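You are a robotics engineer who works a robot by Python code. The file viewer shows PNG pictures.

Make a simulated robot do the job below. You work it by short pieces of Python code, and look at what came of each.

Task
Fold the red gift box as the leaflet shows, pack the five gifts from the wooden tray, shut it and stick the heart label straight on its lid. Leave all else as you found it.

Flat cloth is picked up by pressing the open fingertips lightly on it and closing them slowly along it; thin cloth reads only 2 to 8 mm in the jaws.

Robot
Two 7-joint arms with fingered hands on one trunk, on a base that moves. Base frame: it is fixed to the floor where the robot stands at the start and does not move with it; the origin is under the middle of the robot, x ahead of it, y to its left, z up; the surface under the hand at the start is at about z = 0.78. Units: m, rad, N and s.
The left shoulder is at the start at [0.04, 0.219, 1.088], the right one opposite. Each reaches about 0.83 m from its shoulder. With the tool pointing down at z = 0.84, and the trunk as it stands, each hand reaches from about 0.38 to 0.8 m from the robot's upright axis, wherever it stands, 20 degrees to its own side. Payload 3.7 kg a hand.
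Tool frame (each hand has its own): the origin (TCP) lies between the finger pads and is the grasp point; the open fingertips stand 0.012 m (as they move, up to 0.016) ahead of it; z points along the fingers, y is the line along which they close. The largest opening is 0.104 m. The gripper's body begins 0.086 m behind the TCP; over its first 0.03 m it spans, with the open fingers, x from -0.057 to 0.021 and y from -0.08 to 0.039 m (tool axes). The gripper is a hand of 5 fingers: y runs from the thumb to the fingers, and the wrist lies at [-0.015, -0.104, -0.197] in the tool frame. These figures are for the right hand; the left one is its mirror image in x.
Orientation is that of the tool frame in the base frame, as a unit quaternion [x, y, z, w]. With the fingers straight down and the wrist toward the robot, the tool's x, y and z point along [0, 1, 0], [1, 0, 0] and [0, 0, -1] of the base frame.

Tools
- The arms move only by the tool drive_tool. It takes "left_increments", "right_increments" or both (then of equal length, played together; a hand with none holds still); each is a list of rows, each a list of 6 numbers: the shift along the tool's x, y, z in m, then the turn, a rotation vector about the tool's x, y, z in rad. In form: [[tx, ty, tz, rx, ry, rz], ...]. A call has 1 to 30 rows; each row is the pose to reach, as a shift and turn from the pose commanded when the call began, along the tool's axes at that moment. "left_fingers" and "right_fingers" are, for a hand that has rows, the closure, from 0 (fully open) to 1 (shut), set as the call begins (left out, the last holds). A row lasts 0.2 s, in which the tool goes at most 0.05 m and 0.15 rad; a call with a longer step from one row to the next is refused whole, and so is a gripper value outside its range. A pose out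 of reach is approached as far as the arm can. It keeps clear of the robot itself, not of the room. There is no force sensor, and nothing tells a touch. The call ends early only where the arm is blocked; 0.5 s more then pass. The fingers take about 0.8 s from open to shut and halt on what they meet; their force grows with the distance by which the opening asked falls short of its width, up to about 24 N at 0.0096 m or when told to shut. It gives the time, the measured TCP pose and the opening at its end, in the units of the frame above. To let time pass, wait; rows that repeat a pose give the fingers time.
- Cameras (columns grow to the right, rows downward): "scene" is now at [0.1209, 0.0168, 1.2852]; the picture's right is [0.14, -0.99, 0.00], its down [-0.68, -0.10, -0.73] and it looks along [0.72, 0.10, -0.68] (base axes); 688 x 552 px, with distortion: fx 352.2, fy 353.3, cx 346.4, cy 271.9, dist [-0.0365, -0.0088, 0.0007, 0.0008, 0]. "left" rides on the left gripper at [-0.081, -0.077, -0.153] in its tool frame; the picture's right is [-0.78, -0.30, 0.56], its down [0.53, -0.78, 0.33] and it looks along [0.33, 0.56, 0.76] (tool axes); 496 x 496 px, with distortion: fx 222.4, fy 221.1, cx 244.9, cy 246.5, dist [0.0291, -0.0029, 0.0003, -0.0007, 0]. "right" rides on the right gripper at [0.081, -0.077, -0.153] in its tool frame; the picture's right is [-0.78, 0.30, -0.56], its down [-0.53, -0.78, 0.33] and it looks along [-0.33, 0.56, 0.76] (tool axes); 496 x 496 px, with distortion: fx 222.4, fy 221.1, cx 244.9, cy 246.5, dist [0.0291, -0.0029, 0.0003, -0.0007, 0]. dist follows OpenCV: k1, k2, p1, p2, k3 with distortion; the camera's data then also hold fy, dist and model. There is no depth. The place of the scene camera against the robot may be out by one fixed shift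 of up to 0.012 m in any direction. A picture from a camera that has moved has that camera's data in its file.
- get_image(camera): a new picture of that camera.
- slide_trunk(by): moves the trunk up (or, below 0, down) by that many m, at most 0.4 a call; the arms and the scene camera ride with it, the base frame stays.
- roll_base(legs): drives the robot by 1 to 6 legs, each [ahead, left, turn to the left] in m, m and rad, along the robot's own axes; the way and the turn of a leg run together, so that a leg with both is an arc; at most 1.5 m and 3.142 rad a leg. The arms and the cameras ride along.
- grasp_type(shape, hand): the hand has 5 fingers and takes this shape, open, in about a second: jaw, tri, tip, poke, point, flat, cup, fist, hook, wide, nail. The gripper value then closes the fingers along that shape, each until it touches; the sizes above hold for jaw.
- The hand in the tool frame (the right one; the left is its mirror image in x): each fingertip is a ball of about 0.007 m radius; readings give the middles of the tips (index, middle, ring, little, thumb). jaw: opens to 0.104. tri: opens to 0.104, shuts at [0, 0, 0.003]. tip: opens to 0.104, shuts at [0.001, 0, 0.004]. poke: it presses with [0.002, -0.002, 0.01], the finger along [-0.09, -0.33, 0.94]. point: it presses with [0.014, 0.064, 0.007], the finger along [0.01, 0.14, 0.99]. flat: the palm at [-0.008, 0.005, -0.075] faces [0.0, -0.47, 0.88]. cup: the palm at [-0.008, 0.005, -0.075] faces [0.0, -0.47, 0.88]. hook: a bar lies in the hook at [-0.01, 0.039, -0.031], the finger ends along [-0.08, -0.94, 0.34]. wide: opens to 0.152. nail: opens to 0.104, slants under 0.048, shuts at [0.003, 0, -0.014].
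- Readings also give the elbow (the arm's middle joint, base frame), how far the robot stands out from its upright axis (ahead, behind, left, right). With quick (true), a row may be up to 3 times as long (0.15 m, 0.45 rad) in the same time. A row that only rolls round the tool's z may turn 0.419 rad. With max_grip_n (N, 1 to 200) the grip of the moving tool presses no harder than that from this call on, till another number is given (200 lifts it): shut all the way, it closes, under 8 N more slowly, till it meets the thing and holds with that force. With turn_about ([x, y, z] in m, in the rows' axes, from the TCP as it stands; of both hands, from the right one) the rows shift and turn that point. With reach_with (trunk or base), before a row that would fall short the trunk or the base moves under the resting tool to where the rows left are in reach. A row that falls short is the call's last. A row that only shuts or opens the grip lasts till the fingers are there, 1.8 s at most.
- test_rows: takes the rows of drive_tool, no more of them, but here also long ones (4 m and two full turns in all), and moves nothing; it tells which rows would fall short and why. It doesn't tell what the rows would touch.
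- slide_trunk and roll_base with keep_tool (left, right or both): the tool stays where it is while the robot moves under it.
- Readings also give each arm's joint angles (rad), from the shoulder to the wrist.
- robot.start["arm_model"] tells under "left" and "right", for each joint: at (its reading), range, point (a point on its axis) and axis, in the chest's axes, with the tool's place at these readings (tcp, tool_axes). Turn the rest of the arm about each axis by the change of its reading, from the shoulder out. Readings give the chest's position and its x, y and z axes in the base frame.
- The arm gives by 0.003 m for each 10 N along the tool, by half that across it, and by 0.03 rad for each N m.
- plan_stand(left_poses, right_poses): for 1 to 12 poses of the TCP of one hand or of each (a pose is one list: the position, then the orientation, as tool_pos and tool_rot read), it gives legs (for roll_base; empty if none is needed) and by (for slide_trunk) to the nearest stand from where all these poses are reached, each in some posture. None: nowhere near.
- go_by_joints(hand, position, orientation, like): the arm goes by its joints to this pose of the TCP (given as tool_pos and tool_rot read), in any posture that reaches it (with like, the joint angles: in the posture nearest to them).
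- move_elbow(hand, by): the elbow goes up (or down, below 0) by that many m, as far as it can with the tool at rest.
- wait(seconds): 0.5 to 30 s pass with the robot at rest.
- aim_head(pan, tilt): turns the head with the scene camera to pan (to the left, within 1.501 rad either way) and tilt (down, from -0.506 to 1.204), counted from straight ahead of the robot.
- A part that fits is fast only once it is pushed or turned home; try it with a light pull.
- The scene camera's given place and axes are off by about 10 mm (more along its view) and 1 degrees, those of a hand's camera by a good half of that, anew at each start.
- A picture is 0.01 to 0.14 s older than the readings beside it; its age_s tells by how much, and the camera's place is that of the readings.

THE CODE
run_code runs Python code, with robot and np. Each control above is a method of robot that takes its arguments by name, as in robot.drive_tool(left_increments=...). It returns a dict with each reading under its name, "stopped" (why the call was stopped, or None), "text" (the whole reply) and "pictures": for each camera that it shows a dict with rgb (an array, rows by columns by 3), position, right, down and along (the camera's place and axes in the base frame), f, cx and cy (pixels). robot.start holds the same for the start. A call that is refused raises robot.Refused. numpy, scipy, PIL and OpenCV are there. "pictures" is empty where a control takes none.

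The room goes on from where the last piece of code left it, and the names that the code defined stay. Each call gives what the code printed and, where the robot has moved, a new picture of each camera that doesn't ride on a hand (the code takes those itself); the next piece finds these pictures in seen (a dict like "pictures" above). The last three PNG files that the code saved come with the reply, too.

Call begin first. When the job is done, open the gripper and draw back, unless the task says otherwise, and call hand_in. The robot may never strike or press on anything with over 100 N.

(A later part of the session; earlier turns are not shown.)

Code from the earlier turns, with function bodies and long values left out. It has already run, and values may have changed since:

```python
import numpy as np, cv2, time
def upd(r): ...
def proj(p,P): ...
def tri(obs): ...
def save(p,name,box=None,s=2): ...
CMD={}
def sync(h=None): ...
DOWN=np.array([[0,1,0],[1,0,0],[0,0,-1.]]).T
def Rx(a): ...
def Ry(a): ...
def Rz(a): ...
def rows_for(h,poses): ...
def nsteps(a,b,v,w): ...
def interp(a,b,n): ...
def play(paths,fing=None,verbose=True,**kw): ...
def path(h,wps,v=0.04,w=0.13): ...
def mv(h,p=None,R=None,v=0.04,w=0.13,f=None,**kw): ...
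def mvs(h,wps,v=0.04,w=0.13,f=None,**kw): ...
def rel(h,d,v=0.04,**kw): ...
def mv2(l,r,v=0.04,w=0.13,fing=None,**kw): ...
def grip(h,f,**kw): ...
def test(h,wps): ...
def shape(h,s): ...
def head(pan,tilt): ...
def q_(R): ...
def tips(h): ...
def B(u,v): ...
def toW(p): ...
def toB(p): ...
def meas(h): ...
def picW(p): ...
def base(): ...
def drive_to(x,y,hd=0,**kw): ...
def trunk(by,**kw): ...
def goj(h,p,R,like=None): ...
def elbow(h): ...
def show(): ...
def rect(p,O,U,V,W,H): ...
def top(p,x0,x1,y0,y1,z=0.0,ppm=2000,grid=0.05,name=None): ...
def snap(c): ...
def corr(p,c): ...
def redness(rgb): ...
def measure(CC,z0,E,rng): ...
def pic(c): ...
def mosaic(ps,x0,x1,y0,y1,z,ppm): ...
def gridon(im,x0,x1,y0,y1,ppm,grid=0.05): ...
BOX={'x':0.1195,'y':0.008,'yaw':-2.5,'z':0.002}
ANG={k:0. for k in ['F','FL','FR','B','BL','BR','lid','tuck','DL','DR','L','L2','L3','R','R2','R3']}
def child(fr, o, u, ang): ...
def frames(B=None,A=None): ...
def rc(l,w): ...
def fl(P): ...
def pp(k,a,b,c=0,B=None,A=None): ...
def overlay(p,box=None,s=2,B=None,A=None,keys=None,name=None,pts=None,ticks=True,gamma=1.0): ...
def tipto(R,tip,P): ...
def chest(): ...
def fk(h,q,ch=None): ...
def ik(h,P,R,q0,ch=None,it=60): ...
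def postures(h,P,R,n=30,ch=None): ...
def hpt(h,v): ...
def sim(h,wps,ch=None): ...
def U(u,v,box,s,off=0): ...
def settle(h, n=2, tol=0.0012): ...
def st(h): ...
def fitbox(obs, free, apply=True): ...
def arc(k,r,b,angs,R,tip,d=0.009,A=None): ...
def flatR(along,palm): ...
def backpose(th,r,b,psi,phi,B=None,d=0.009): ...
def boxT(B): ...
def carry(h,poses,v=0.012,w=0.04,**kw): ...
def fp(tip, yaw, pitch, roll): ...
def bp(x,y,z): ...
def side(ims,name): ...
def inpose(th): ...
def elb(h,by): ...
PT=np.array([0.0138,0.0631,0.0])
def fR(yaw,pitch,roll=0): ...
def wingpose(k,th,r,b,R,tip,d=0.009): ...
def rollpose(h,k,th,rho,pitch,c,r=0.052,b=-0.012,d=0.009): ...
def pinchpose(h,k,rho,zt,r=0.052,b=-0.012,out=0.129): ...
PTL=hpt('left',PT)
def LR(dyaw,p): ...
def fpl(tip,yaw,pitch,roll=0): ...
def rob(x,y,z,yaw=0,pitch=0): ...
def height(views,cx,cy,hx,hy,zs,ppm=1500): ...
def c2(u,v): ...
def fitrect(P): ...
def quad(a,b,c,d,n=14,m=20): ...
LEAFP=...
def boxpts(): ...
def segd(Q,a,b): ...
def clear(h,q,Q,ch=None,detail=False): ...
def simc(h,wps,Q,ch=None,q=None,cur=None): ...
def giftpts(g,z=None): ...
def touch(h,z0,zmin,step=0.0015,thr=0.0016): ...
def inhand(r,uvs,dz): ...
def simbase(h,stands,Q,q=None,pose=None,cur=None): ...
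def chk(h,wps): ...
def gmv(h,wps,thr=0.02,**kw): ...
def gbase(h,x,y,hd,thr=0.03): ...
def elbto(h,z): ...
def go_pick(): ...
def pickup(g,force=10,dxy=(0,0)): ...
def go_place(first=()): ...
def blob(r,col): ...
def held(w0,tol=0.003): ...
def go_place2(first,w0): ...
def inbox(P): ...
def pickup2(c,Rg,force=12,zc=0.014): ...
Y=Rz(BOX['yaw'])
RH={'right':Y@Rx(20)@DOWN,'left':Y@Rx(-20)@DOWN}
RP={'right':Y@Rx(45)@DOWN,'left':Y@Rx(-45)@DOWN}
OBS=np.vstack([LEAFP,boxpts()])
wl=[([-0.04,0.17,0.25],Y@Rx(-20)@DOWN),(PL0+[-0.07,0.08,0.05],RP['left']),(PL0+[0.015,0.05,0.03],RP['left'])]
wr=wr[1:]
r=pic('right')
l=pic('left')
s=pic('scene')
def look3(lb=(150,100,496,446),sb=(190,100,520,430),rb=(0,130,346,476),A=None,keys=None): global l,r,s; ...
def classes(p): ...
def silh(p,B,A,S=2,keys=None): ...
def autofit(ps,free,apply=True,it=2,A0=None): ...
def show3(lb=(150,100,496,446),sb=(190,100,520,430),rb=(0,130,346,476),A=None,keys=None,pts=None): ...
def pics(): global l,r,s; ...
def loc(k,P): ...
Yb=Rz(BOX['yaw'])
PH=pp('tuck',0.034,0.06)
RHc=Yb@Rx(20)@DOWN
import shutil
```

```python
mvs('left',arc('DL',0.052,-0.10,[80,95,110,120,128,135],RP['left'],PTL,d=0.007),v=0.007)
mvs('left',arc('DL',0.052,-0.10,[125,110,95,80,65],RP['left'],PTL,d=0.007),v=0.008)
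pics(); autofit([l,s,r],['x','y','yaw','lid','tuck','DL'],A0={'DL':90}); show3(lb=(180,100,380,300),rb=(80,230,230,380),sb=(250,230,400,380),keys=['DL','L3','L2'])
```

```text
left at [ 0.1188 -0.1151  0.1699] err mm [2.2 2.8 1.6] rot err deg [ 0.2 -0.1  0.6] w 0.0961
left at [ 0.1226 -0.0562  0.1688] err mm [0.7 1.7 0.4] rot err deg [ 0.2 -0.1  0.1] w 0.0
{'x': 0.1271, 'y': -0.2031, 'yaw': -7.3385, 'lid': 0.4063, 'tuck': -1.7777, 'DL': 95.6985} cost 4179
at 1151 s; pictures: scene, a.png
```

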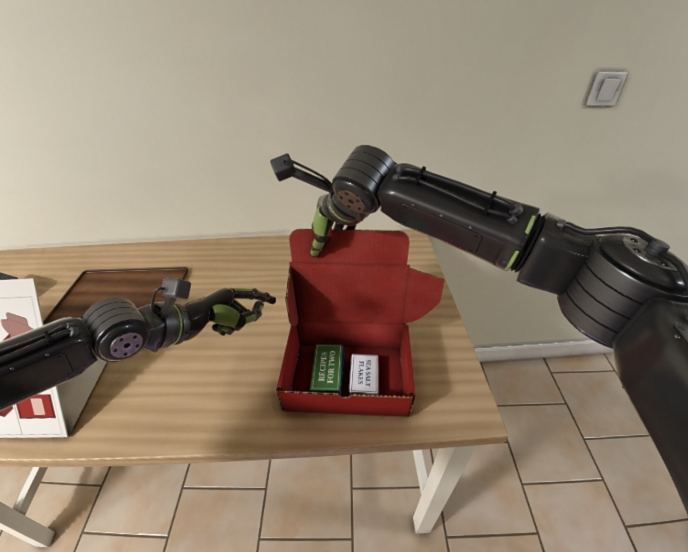

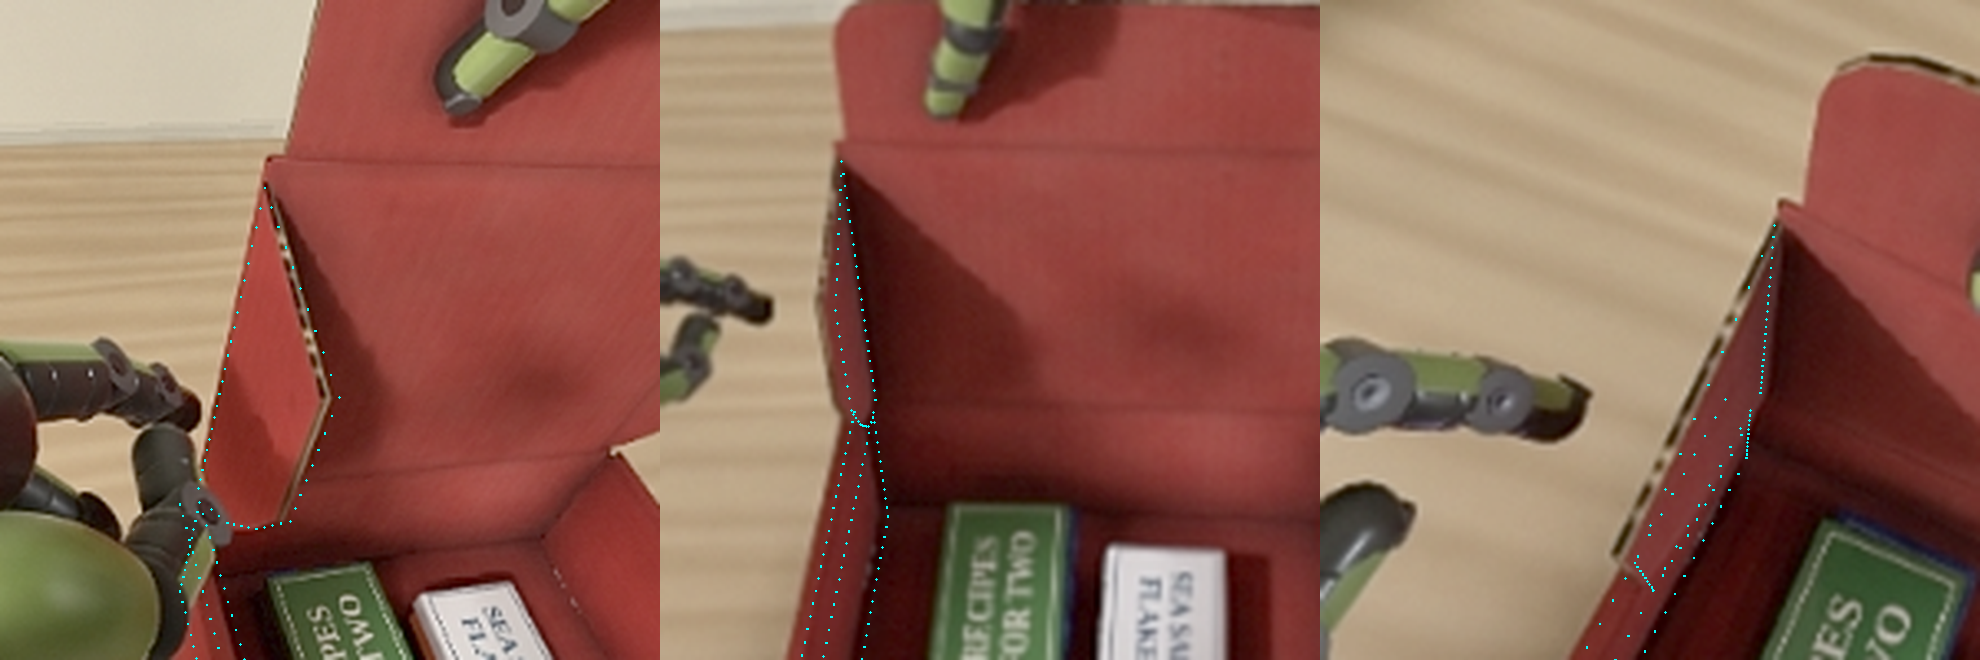

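```python
lb,sb,rb=(180,100,380,300),(250,230,400,380),(80,230,230,380)
o1=[(l,U(326,398,lb,3.3)),(r,U(1618,556,rb,4.4,1320)),(s,U(820,302,sb,4.4,660))]
X,e=tri(o1); print('tip',inbox(X),e)
o2=[(l,U(267,185,lb,3.3)),(r,U(1777,222,rb,4.4,1320)),(s,U(840,160,sb,4.4,660))]
X2,e=tri(o2); print('root',inbox(X2),e)
d=inbox(X)-inbox(X2); print('angle',90+np.degrees(np.arctan2(-d[1],-d[0])))
fitbox([(p,'DL',0.066,-0.123,uv) for p,uv in o1],['DL'])
```

```text
tip [0.0189 0.1071 0.2025] [0.0014421770693205057, 0.0014423852758027823, 0.001919641567639155]
root [0.0856 0.109  0.222 ] [0.0003975123701688959, 0.00047356995962814574, 0.000643193536428704]
angle 91.6313219312824
{'DL': 92.2073} res px [-0.   0.4 -0.6  0.   1.2  2. ]
at 1151 s; pictures: none, as the robot has not moved
```

```python
mv('right',PH,None,v=0.003,verbose=False); grip('right',0.5); upd(robot.wait(seconds=0.4))
mv('right',PH+[0,-0.025,0.075],None,v=0.02)
mv('left',CMD['left'][0]+[-0.02,0.06,0.06],None,v=0.025)
pics(); autofit([l,s,r],['x','y','yaw','lid','tuck']); 
OBS=np.vstack([LEAFP,boxpts()]); Y=Rz(BOX['yaw'])
RH={'right':Y@Rx(20)@DOWN,'left':Y@Rx(-20)@DOWN}; RP={'right':Y@Rx(45)@DOWN,'left':Y@Rx(-45)@DOWN}
PR0=tipto(RP['right'],PT,pp('DR',0.052,0.10,-0.009))
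wr=[(PH+[-0.01,-0.24,0.075],RH['right']),(PR0+[0.015,-0.055,0.035],RP['right'])]
PH=pp('tuck',0.034,-0.06)
wl=[(pp('tuck',0.034,0.19)+[-0.03,0,0.08],RH['left']),(PH+[0,0.025,0.075],RH['left'])]
simc('right',wr,OBS); simc('left',wl,OBS)
gmv('right',wr); shape('right','point')
gmv('left',wl[:1]); shape('left','jaw'); grip('left',0.45); gmv('left',wl[1:]); settle('left'); settle('right')
pics(); show3(lb=(150,130,496,476),rb=(0,100,346,446)); show()
```

```text
right at [ 0.2267 -0.1532  0.2644] err mm [1.7 1.9 0.6] rot err deg [-0.1  0.4  0.1] w 0.0508
Traceback (most recent call last):
  File "code141", line 1, in <module>
    mv('right',PH,None,v=0.003,verbose=False); grip('right',0.5); upd(robot.wait(seconds=0.4))
                                                                      ~~~~~~~~~~^^^^^^^^^^^^^
Refused: 0.4 is not a number from 0.5 to 30
at 1154 s; pictures: scene
```

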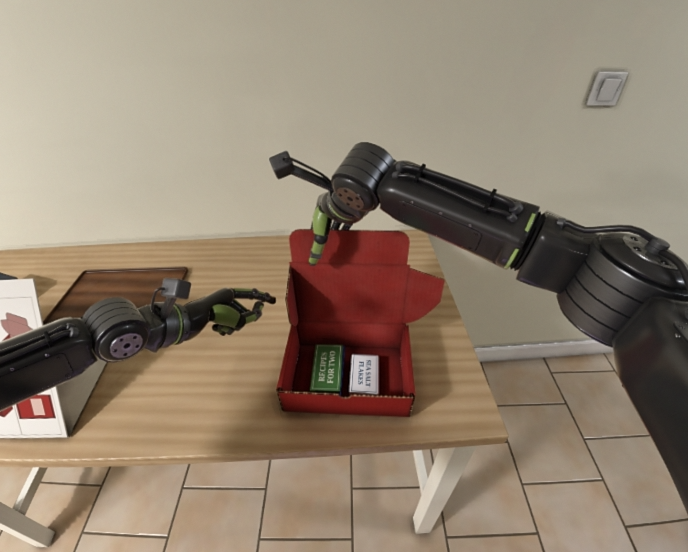

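```python
mv('right',PH+[0,-0.025,0.075],None,v=0.02)
mv('left',CMD['left'][0]+[-0.02,0.06,0.06],None,v=0.025)
pics(); autofit([l,s,r],['x','y','yaw','lid','tuck']); 
OBS=np.vstack([LEAFP,boxpts()]); Y=Rz(BOX['yaw'])
RH={'right':Y@Rx(20)@DOWN,'left':Y@Rx(-20)@DOWN}; RP={'right':Y@Rx(45)@DOWN,'left':Y@Rx(-45)@DOWN}
PR0=tipto(RP['right'],PT,pp('DR',0.052,0.10,-0.009))
wr=[(PH+[-0.02,-0.26,0.075],RH['right']),(PR0+[0.01,-0.065,0.045],RP['right'])]
PH=pp('tuck',0.034,-0.06)
wl=[(pp('tuck',0.034,0.19)+[-0.03,0,0.08],RH['left']),(PH+[0,0.025,0.075],RH['left'])]
simc('right',wr,OBS); simc('left',wl,OBS)
gmv('right',wr[:1]); shape('right','point'); gmv('right',wr[1:])
gmv('left',wl[:1]); shape('left','jaw'); grip('left',0.45); gmv('left',wl[1:]); settle('left'); settle('right')
pics(); show3(lb=(150,130,496,476),rb=(0,100,346,446)); show()
```

```text
right at [ 0.2264 -0.1799  0.3388] err mm [1.4 0.2 0. ] rot err deg [-0.1  0.4  0.1] w 0.0508
left at [0.1009 0.0051 0.2298] err mm [-1.   3.   1.4] rot err deg [ 0.2 -0.1  0.1] w 0.0
{'x': 0.1273, 'y': -0.2027, 'yaw': -7.3534, 'lid': -0.0405, 'tuck': -0.134} cost 2229
err 0.000 clr 0.083 hand q [ 1.56  0.78 -1.25  1.43  1.32 -1.19  0.82] elb [-0.15 -0.62  0.43]
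err 0.000 clr 0.112 hand q [ 1.06  1.1  -1.15  1.62  1.67 -0.6   0.63] elb [-0.25 -0.67  0.35]
err 0.000 clr 0.139 hand q [ 1.61  0.81 -1.31  1.49  1.43 -1.15  0.76] elb [-0.1   0.25  0.44]
err 0.000 clr 0.082 hand q [ 1.66  0.27 -1.4   1.28  1.22 -1.16  1.12] elb [-0.04  0.09  0.46]
left at [ 0.2096 -0.0258  0.3466] err mm [ 0.5 -0.2  2.8] rot err deg [0.4 0.  0. ] w 0.0557
left [ 0.2075 -0.2486  0.3396] J [1.669, 0.279, -1.419, 1.297, 1.227, -1.143, 1.126] elb [-0.0384  0.0934  0.4636] jaw 0.0562
right [ 0.1475 -0.4414  0.2117] J [1.052, 1.093, -1.136, 1.62, 1.641, -0.609, 0.656] elb [-0.2567 -0.674   0.3547] point 0.0002
base [-0.408  -0.1707 -3.8426] chest [-0.4026 -0.1714  0.4282]
at 1172 s; pictures: scene, a.png
```

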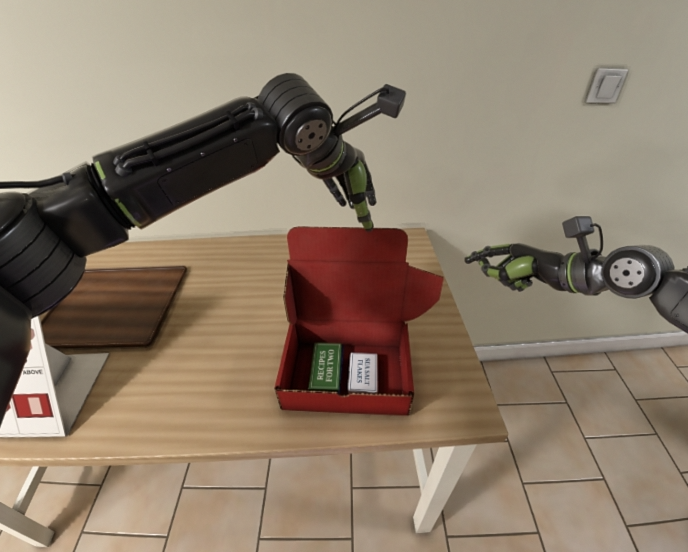

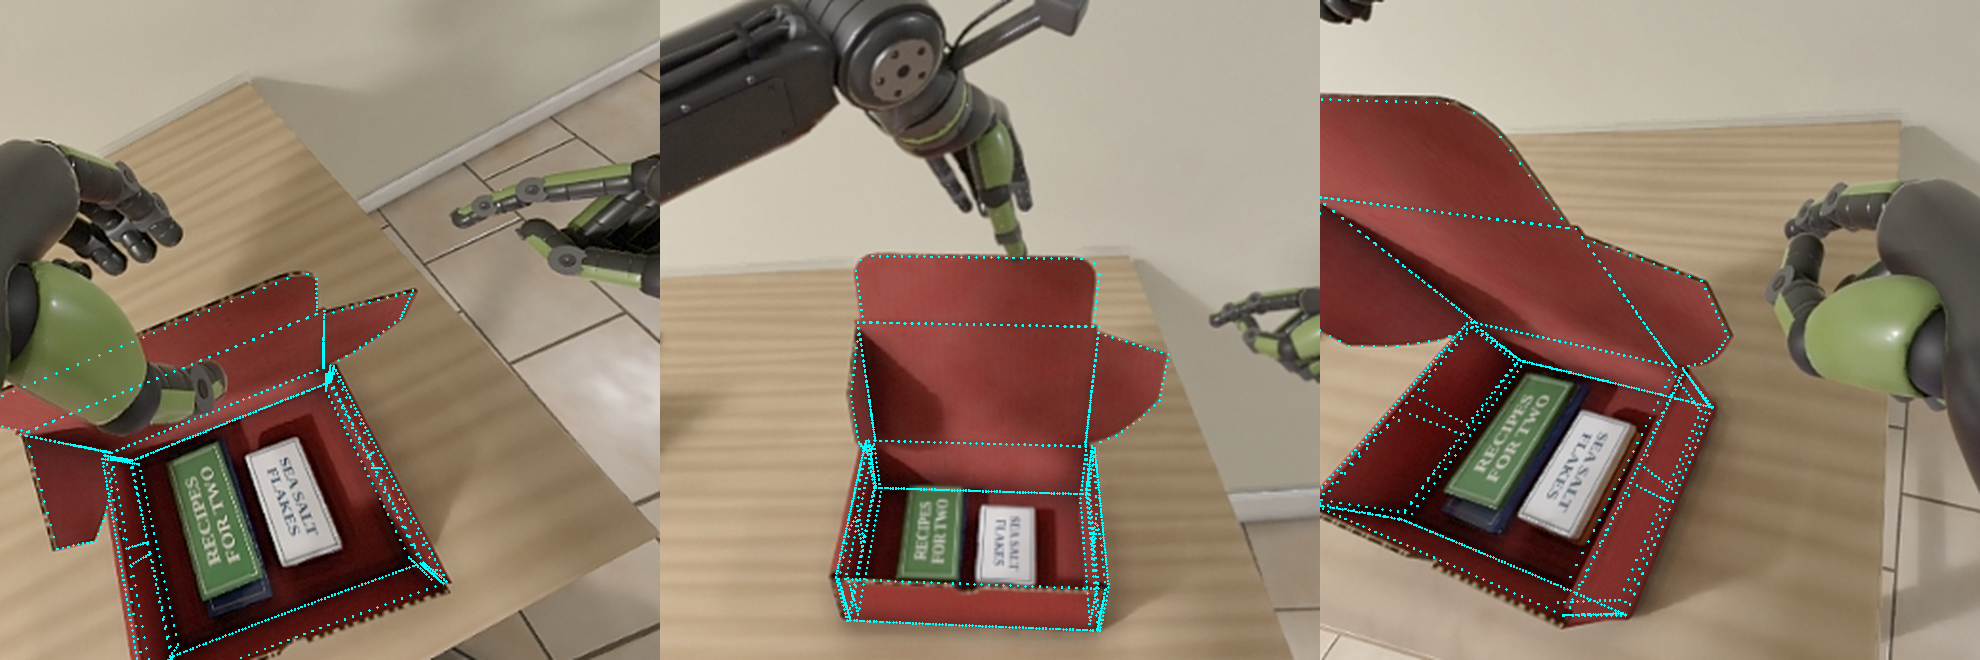

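```python
PH=pp('tuck',0.034,-0.06,-0.003)
mv('left',PH,RH['left'],v=0.012); settle('left')
grip('left',1,max_grip_n=200); upd(robot.wait(seconds=0.6))
for dz in (0.003,0.006):
    mv('left',PH-[0,0,dz],None,v=0.002)
pics(); autofit([l,s,r],['x','y','yaw','lid','tuck'])
mvs('right',arc('DR',0.052,0.10,[-12],RP['right'],PT,d=0.007),v=0.015); settle('right'); print(loc('DR',tips('right')[0]))
mvs('right',arc('DR',0.052,0.10,[0,10,20,30,40,50],RP['right'],PT,d=0.007),v=0.005)
pics(); autofit([l,s,r],['x','y','yaw','lid','tuck','DR'],A0={'DR':42}); print(loc('DR',tips('right')[0])); show3(lb=(150,130,496,476),rb=(0,100,346,446))
```

```text
left at [ 0.2121 -0.274   0.2627] err mm [ 2.  -0.1 -1. ] rot err deg [ 0.1 -0.3 -0.3] w 0.0562
left at [ 0.21   -0.2735  0.2644] err mm [-0.1  0.3  0.7] rot err deg [ 0.2 -0.2 -0. ] w 0.0
left at [ 0.2105 -0.2746  0.2634] err mm [ 0.4 -0.8  2.7] rot err deg [ 0.1 -0.4 -0. ] w 0.0
left at [ 0.2101 -0.2746  0.2632] err mm [ 0.1 -0.8  5.5] rot err deg [-0.1 -0.7 -0.1] w 0.0
{'x': 0.1266, 'y': -0.2026, 'yaw': -7.5391, 'lid': -0.4242, 'tuck': -0.0482} cost 2753
right at [ 0.1445 -0.3731  0.1668] err mm [0.2 1.6 0.5] rot err deg [-0.1  0.2 -0.2] w 0.0002
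[ 0.0492  0.1013 -0.0163]
right at [ 0.0936 -0.3597  0.1702] err mm [ 0.4 -2.4  1.6] rot err deg [ 0.1 -0.2 -0.1] w 0.0963
{'x': 0.1272, 'y': -0.2025, 'yaw': -7.7713, 'lid': -0.3931, 'tuck': -0.6146, 'DR': 50.093} cost 3208
[ 0.0548  0.1014 -0.0093]
at 1187 s; pictures: scene, a.png
```

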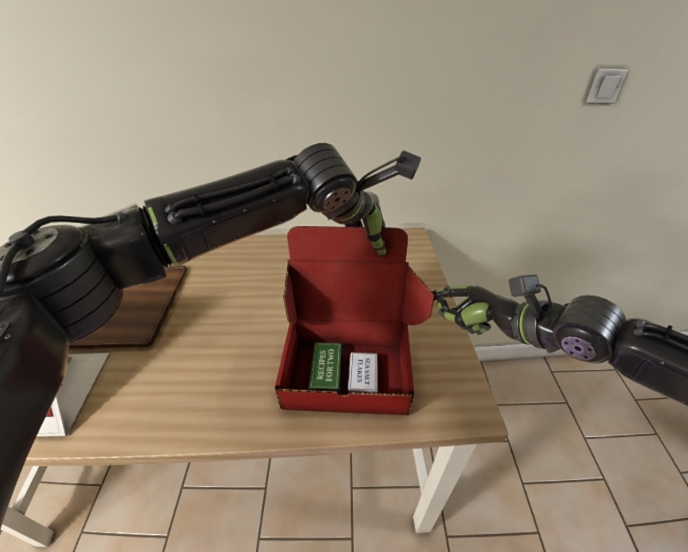

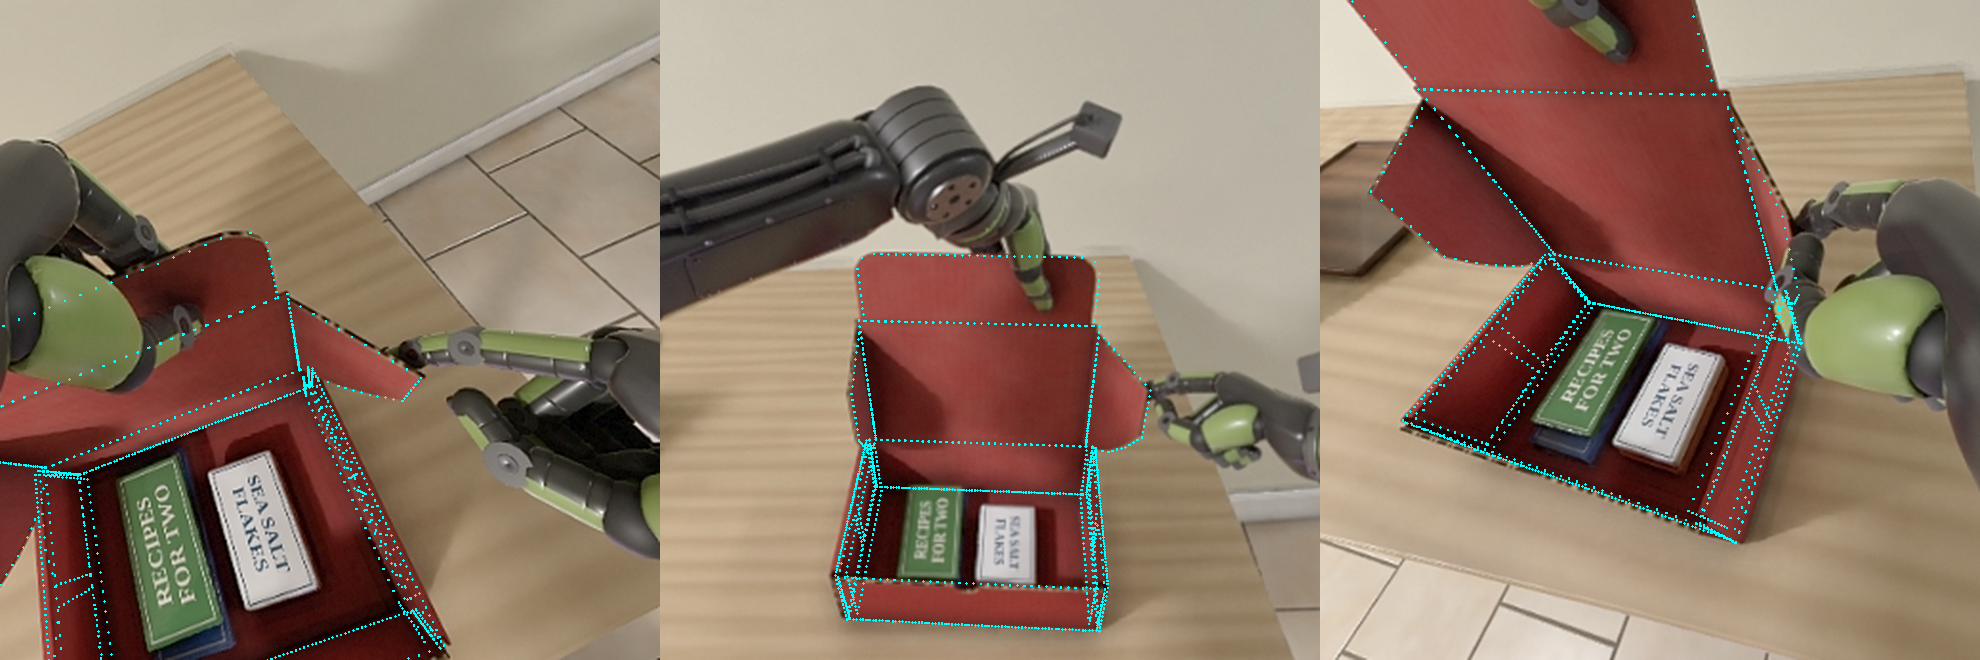

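```python
mvs('right',arc('DR',0.052,0.10,[60,70,80,90,100,110,120,127,133],RP['right'],PT,d=0.007),v=0.006)
mvs('right',arc('DR',0.052,0.10,[125,110,95,80,65],RP['right'],PT,d=0.007),v=0.008)
pics(); ANG['DR']=91; lb,sb,rb=(266,230,416,380),(330,230,480,380),(116,100,316,300); show3(lb=lb,sb=sb,rb=rb,keys=['DR','R3','R2'])
```

```text
right at [ 0.0943 -0.2859  0.1709] err mm [-0.8  1.9  2. ] rot err deg [ 0.1 -0.2 -0.1] w 0.0963
right at [ 0.0861 -0.3461  0.1702] err mm [ 0.3 -0.4  1.2] rot err deg [-0.1 -0.2  0.2] w 0.0963
at 1193 s; pictures: scene, a.png
```

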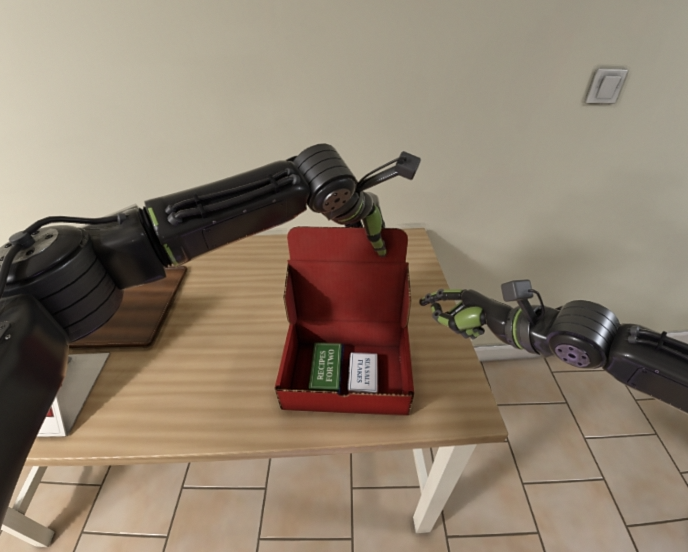

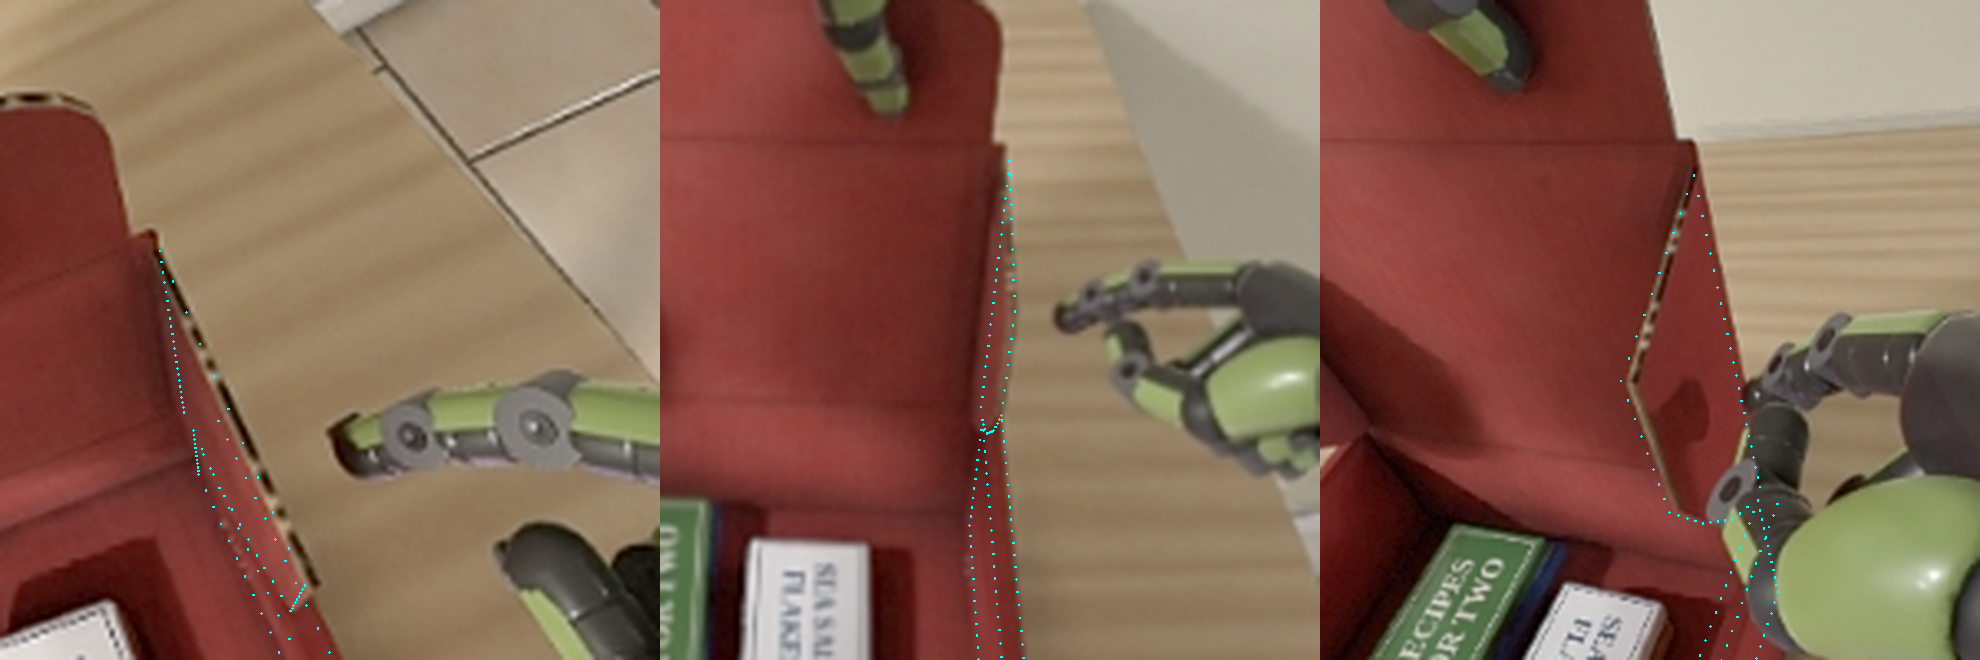

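```python
mvs('right',arc('DR',0.052,0.10,[80,95,110,120,130,137],RP['right'],PT,d=0.007),v=0.007)
mvs('right',arc('DR',0.052,0.10,[125,110,95,80,65],RP['right'],PT,d=0.007),v=0.008)
pics(); ANG['DR']=91; show3(lb=lb,sb=sb,rb=rb,keys=['DR','R3','R2'])
```

```text
right at [ 0.0976 -0.2861  0.1711] err mm [-0.1 -0.9  2.3] rot err deg [-0.  -0.1 -0. ] w 0.0963
right at [ 0.0861 -0.3457  0.1709] err mm [0.2 0.1 1.9] rot err deg [-0.1 -0.2  0.2] w 0.0963
at 1198 s; pictures: scene, a.png
```

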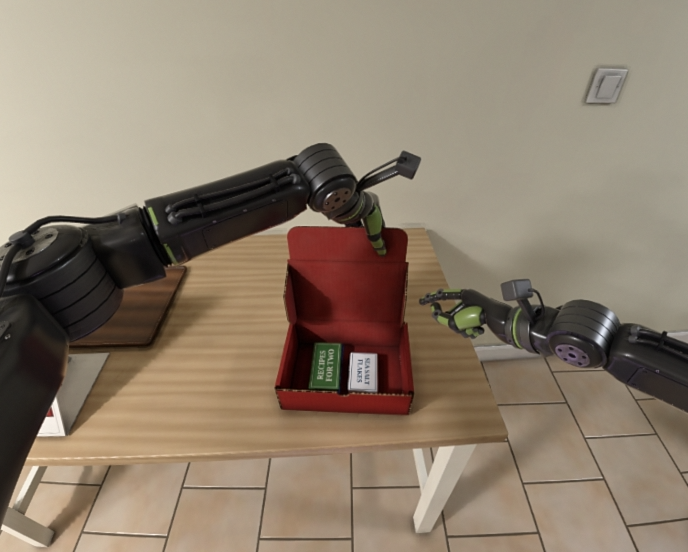

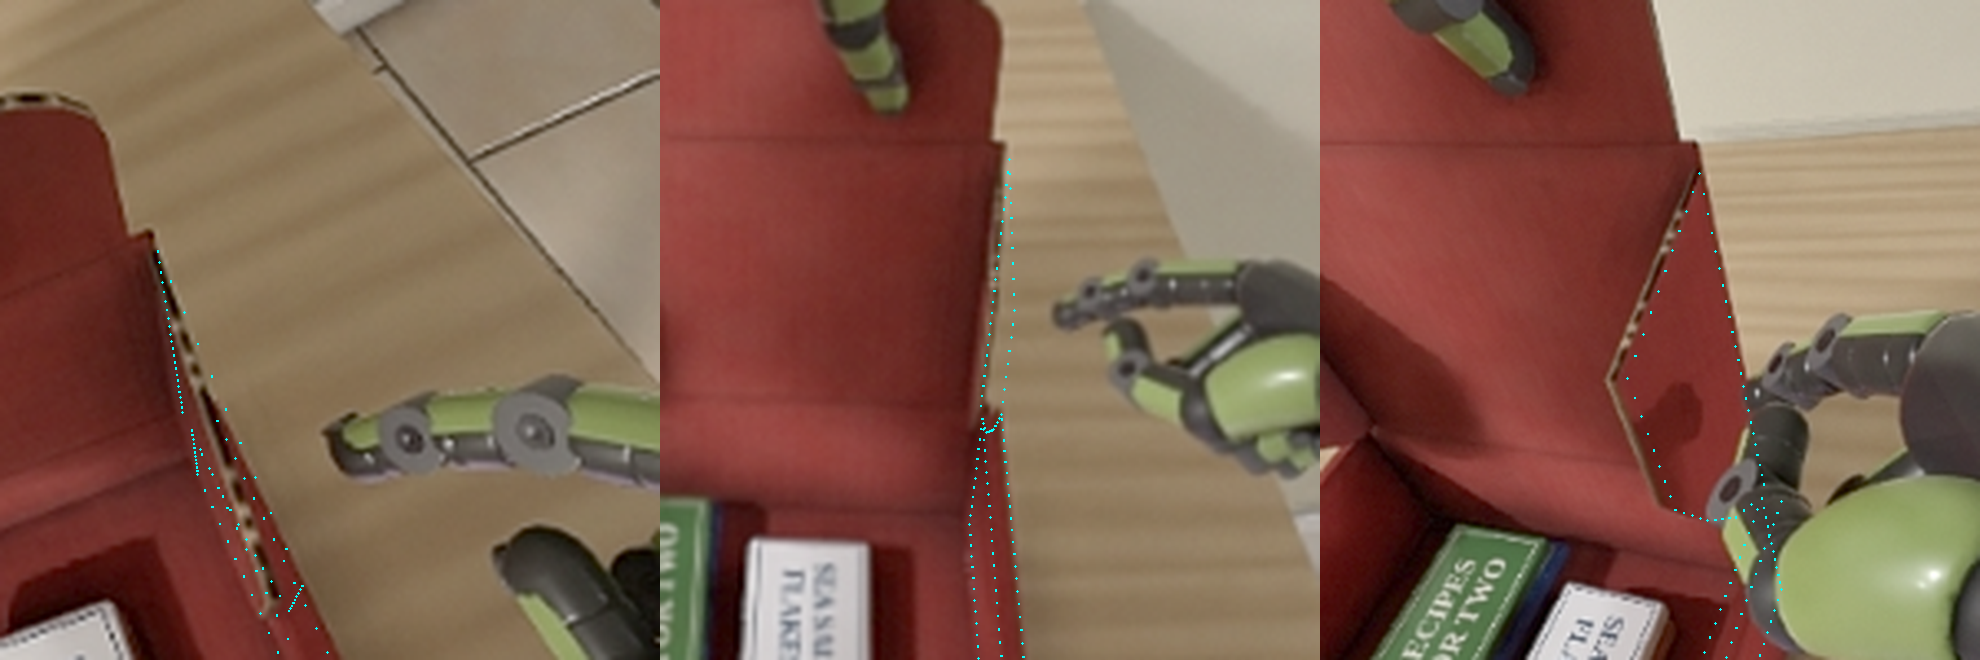

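```python
ANG['DR']=95
mv('right',CMD['right'][0]+[0.0,-0.09,0.01],None,v=0.025,verbose=False)
Y=Rz(BOX['yaw']); AX=pp('tuck',0,0); P0=meas('left')[0].copy(); R0=CMD['left'][1].copy(); print(loc('tuck',P0))
def rotby(a): return Y@Ry(-a)@Y.T
def tpose(th,ha,dz): return (AX+rotby(th)@(P0-AX)-[0,0,dz],rotby(ha)@R0)
w1=[tpose(0,8,0.005),tpose(10,20,0.005),tpose(20,30,0.004),tpose(30,38,0.004),tpose(40,45,0.003)]
w2_=[tpose(50,52,0.002),tpose(60,58,0.002),tpose(70,64,0.002),tpose(80,70,0.002)]
simc('left',w1+w2_,LEAFP); print(test('left',w1+w2_)[:100])
mvs('left',w1,v=0.004,w=0.05)
pics(); autofit([l,s,r],['x','y','yaw','lid','tuck'],A0={'tuck':35}); show3(lb=(150,130,496,476),rb=(0,60,346,406)); print(loc('tuck',tips('left')[4]))
```

```text
[ 0.0331 -0.0589 -0.0016]
err 0.000 clr 0.290 elb q [ 1.54  0.27 -1.53  1.39  0.92 -0.96  1.35] elb [-0.04  0.09  0.42]
err 0.000 clr 0.274 elb q [ 1.49  0.33 -1.57  1.57  0.56 -0.95  1.57] elb [-0.04  0.11  0.4 ]
err 0.000 clr 0.263 elb q [ 1.42  0.36 -1.58  1.67  0.24 -0.98  1.71] elb [-0.05  0.12  0.38]
err 0.000 clr 0.256 elb q [ 1.35  0.38 -1.59  1.72 -0.01 -1.01  1.8 ] elb [-0.05  0.12  0.36]
err 0.000 clr 0.250 wr q [ 1.28  0.38 -1.61  1.75 -0.23 -1.03  1.87] elb [-0.06  0.12  0.34]
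err 0.000 clr 0.228 wr q [ 1.22  0.38 -1.62  1.74 -0.44 -1.06  1.94] elb [-0.06  0.12  0.32]
err 0.000 clr 0.202 wr q [ 1.17  0.38 -1.64  1.72 -0.63 -1.08  2.  ] elb [-0.07  0.12  0.31]
err 0.000 clr 0.175 wr q [ 1.12  0.37 -1.66  1.68 -0.81 -1.1   2.08] elb [-0.07  0.12  0.29]
err 0.000 clr 0.148 wr q [ 1.08  0.35 -1.69  1.61 -0.98 -1.14  2.16] elb [-0.08  0.11  0.28]
every row is in reach
left fingertips at the last pose, as now bent (base frame): [[0.752, -0.448, 1
left at [ 0.1855 -0.2712  0.2604] err mm [-2.3 -1.   6.1] rot err deg [-0.2 -0.1 -0.1] w 0.0
{'x': 0.1284, 'y': -0.2022, 'yaw': -7.212, 'lid': 2.0351, 'tuck': 30.6626} cost 5542
[ 0.0305 -0.0617  0.0068]
at 1203 s; pictures: scene, a.png
```

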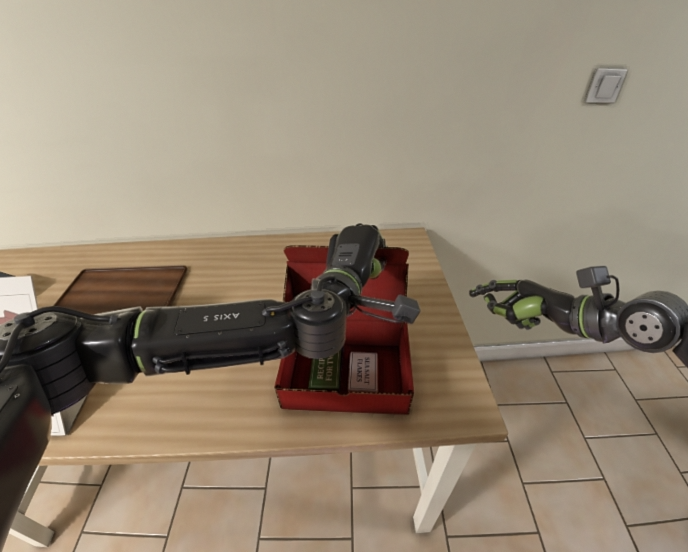

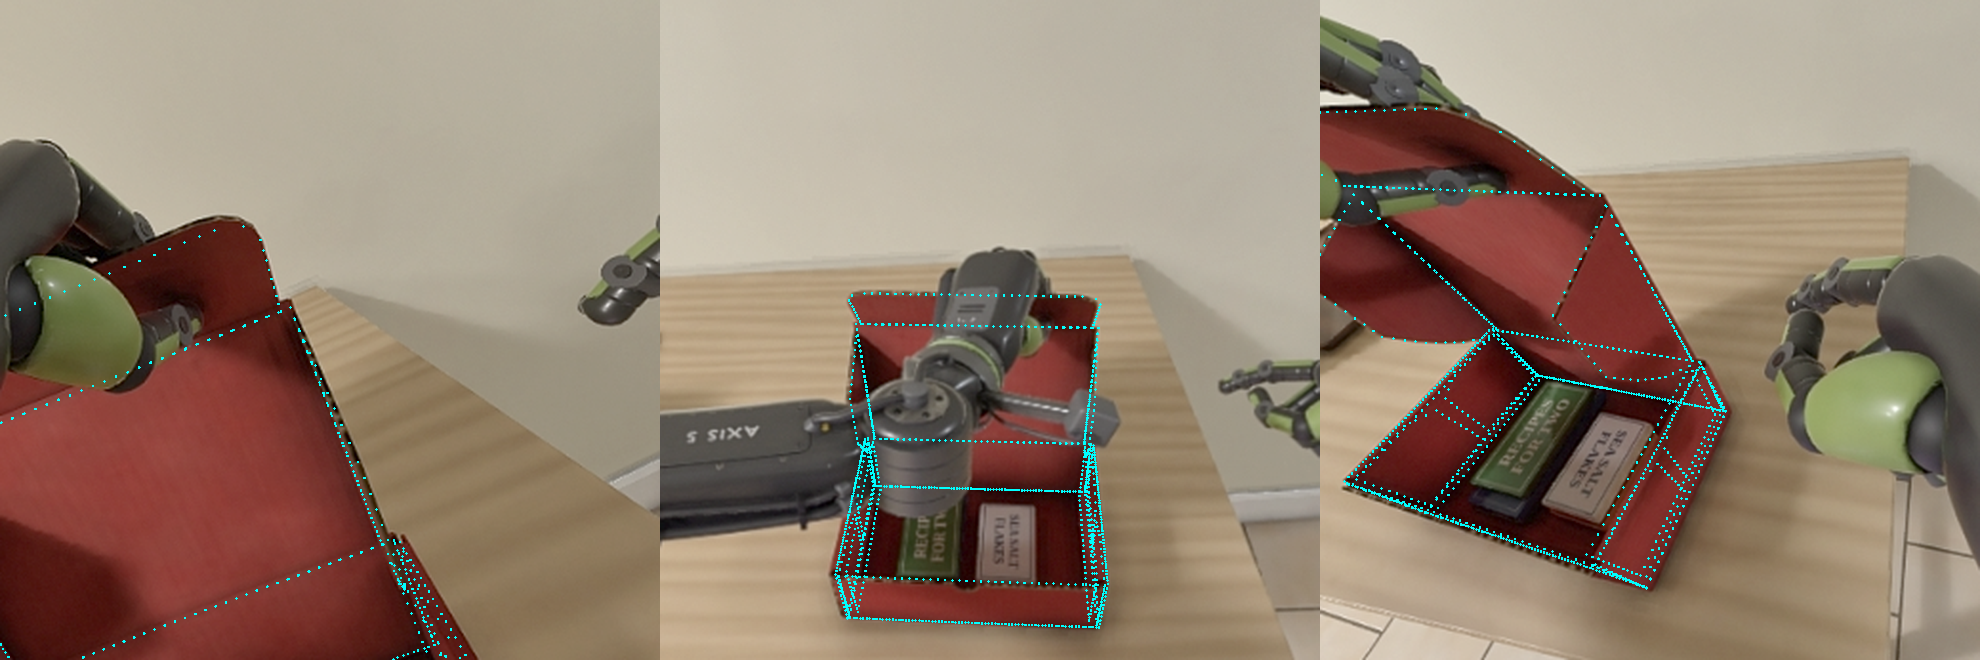

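```python
w2_=[tpose(50,54,0.003),tpose(60,62,0.002),tpose(70,69,0.002),tpose(80,76,0.002)]
mvs('left',w2_,v=0.004,w=0.05)
pics(); autofit([l,s,r],['x','y','yaw','lid','tuck'],A0={'tuck':75}); show3(lb=(150,130,496,476),rb=(0,60,346,406)); print(loc('tuck',tips('left')[4])); show()
w3=[tpose(90,82,0.002),tpose(100,87,0.002),tpose(108,90,0.002)]
OBS=np.vstack([LEAFP,boxpts()[:64]]); simc('left',w3,OBS); print(test('left',w3)[:100])
```

```text
left at [ 0.1739 -0.2692  0.2437] err mm [-0.7 -0.8  6.8] rot err deg [ 0.1 -0.8 -0. ] w 0.0
{'x': 0.1285, 'y': -0.2019, 'yaw': -7.3148, 'lid': 1.115, 'tuck': 65.4132} cost 3962
[ 0.029  -0.0619  0.0085]
left [ 0.1739 -0.2692  0.2437] J [1.063, 0.319, -1.703, 1.538, -1.129, -1.175, 2.22] elb [-0.0789  0.1084  0.2765] jaw 0.0
right [ 0.0866 -0.4359  0.181 ] J [0.96, 1.243, -1.208, 1.826, 1.571, -0.45, 0.738] elb [-0.3004 -0.6915  0.3635] point 0.0963
base [-0.408  -0.1707 -3.8426] chest [-0.4068 -0.1709  0.4258]
err 0.000 clr 0.044 wr q [ 1.03  0.29 -1.73  1.43 -1.27 -1.23  2.32] elb [-0.08  0.1   0.26]
err 0.000 clr 0.022 wr q [ 1.01  0.25 -1.76  1.33 -1.37 -1.29  2.39] elb [-0.09  0.09  0.26]
err 0.000 clr 0.008 wr q [ 1.    0.22 -1.77  1.25 -1.43 -1.33  2.44] elb [-0.09  0.08  0.25]
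every row is in reach
left fingertips at the last pose, as now bent (base frame): [[0.752, -0.448, 1
at 1206 s; pictures: scene, a.png
```

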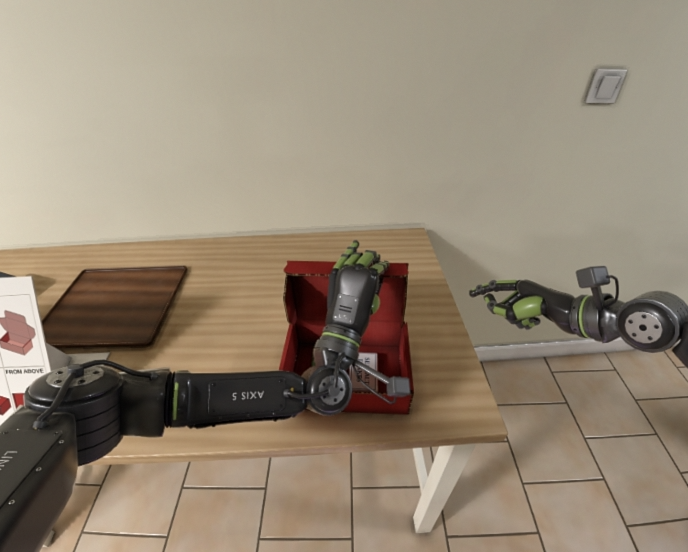

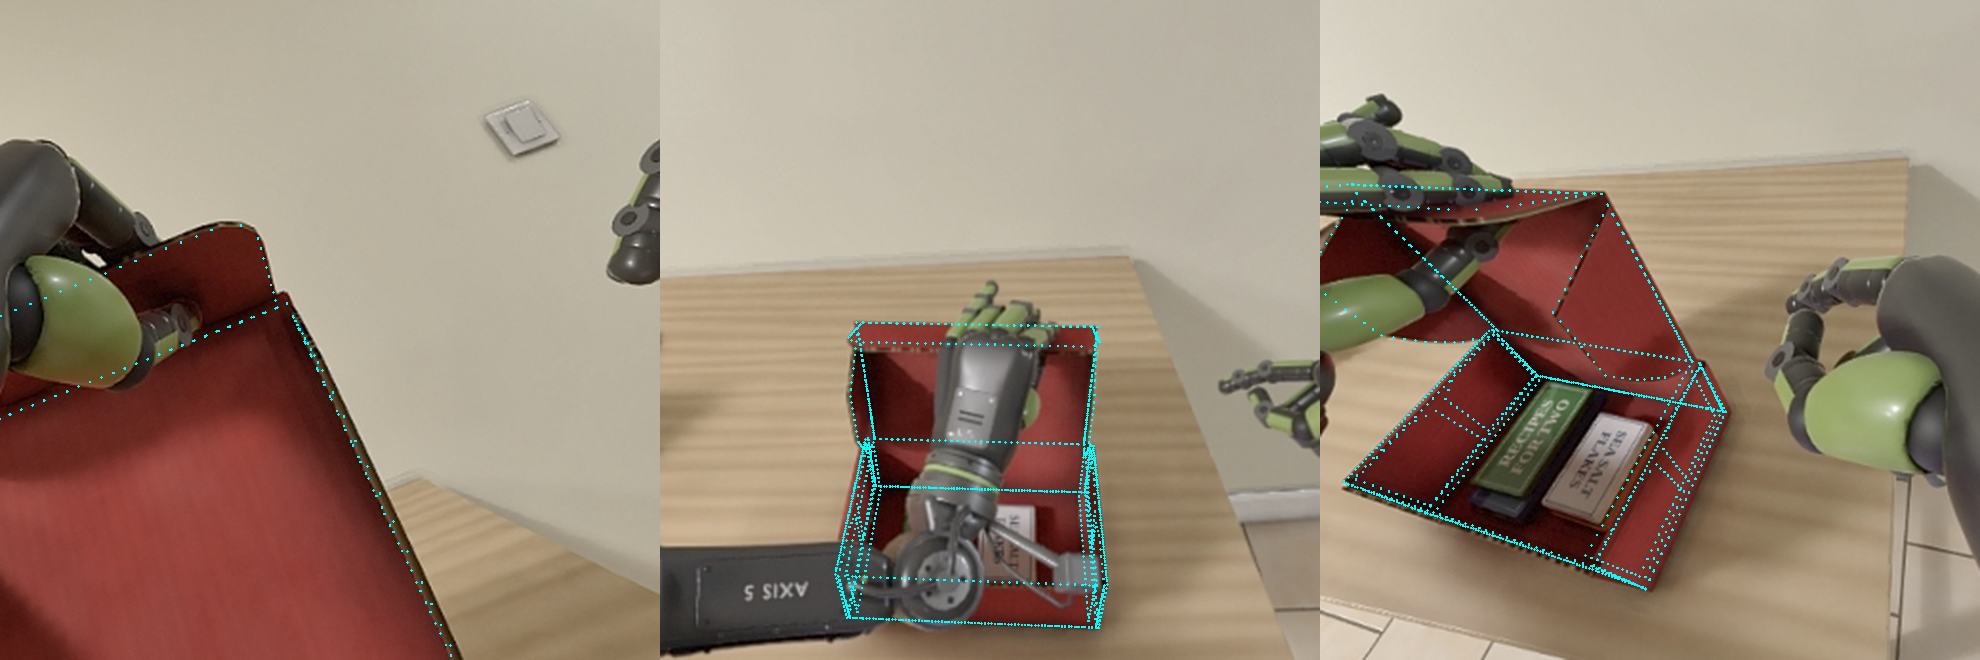

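```python
mvs('left',[tpose(65,66,0.0),tpose(52,55,0.0),tpose(42,45,0.0)],v=0.004,w=0.06)
grip('left',0.45); upd(robot.wait(seconds=0.5))
P,R=CMD['left']
mv('left',P-0.07*R[:,2],R,v=0.02)
OBS=np.vstack([LEAFP,boxpts()])
gmv('left',[(bp(-0.02,0.17,0.33),Y@Rx(-15)@DOWN)])
pics(); autofit([l,s,r],['x','y','yaw','lid','tuck'],A0={'tuck':38,'lid':0}); show3(lb=(150,130,496,476),rb=(0,60,346,406)); show()
```

```text
left at [ 0.1868 -0.2709  0.2579] err mm [-0.1 -0.9  1.3] rot err deg [-0.1 -0.2  0.1] w 0.0
left at [ 0.1876 -0.2709  0.2561] err mm [ 0.7 -0.8 -0.5] rot err deg [-0.1 -0.2  0.1] w 0.0579
left at [ 0.1418 -0.2403  0.3026] err mm [-2.1 -0.2 -0.4] rot err deg [-0.1 -0.2  0.1] w 0.0572
{'x': 0.128, 'y': -0.2009, 'yaw': -7.031, 'lid': -0.0988, 'tuck': 41.3386} cost 5531
left [ 0.1289 -0.0324  0.3278] J [1.735, 0.958, -1.489, 1.881, 1.351, -1.154, 1.014] elb [-0.139   0.2826  0.4618] jaw 0.0572
right [ 0.0864 -0.4357  0.1821] J [0.976, 1.248, -1.229, 1.829, 1.578, -0.44, 0.735] elb [-0.2996 -0.6911  0.3644] point 0.0963
base [-0.408  -0.1707 -3.8426] chest [-0.4041 -0.1703  0.4259]
at 1214 s; pictures: scene, a.png
```

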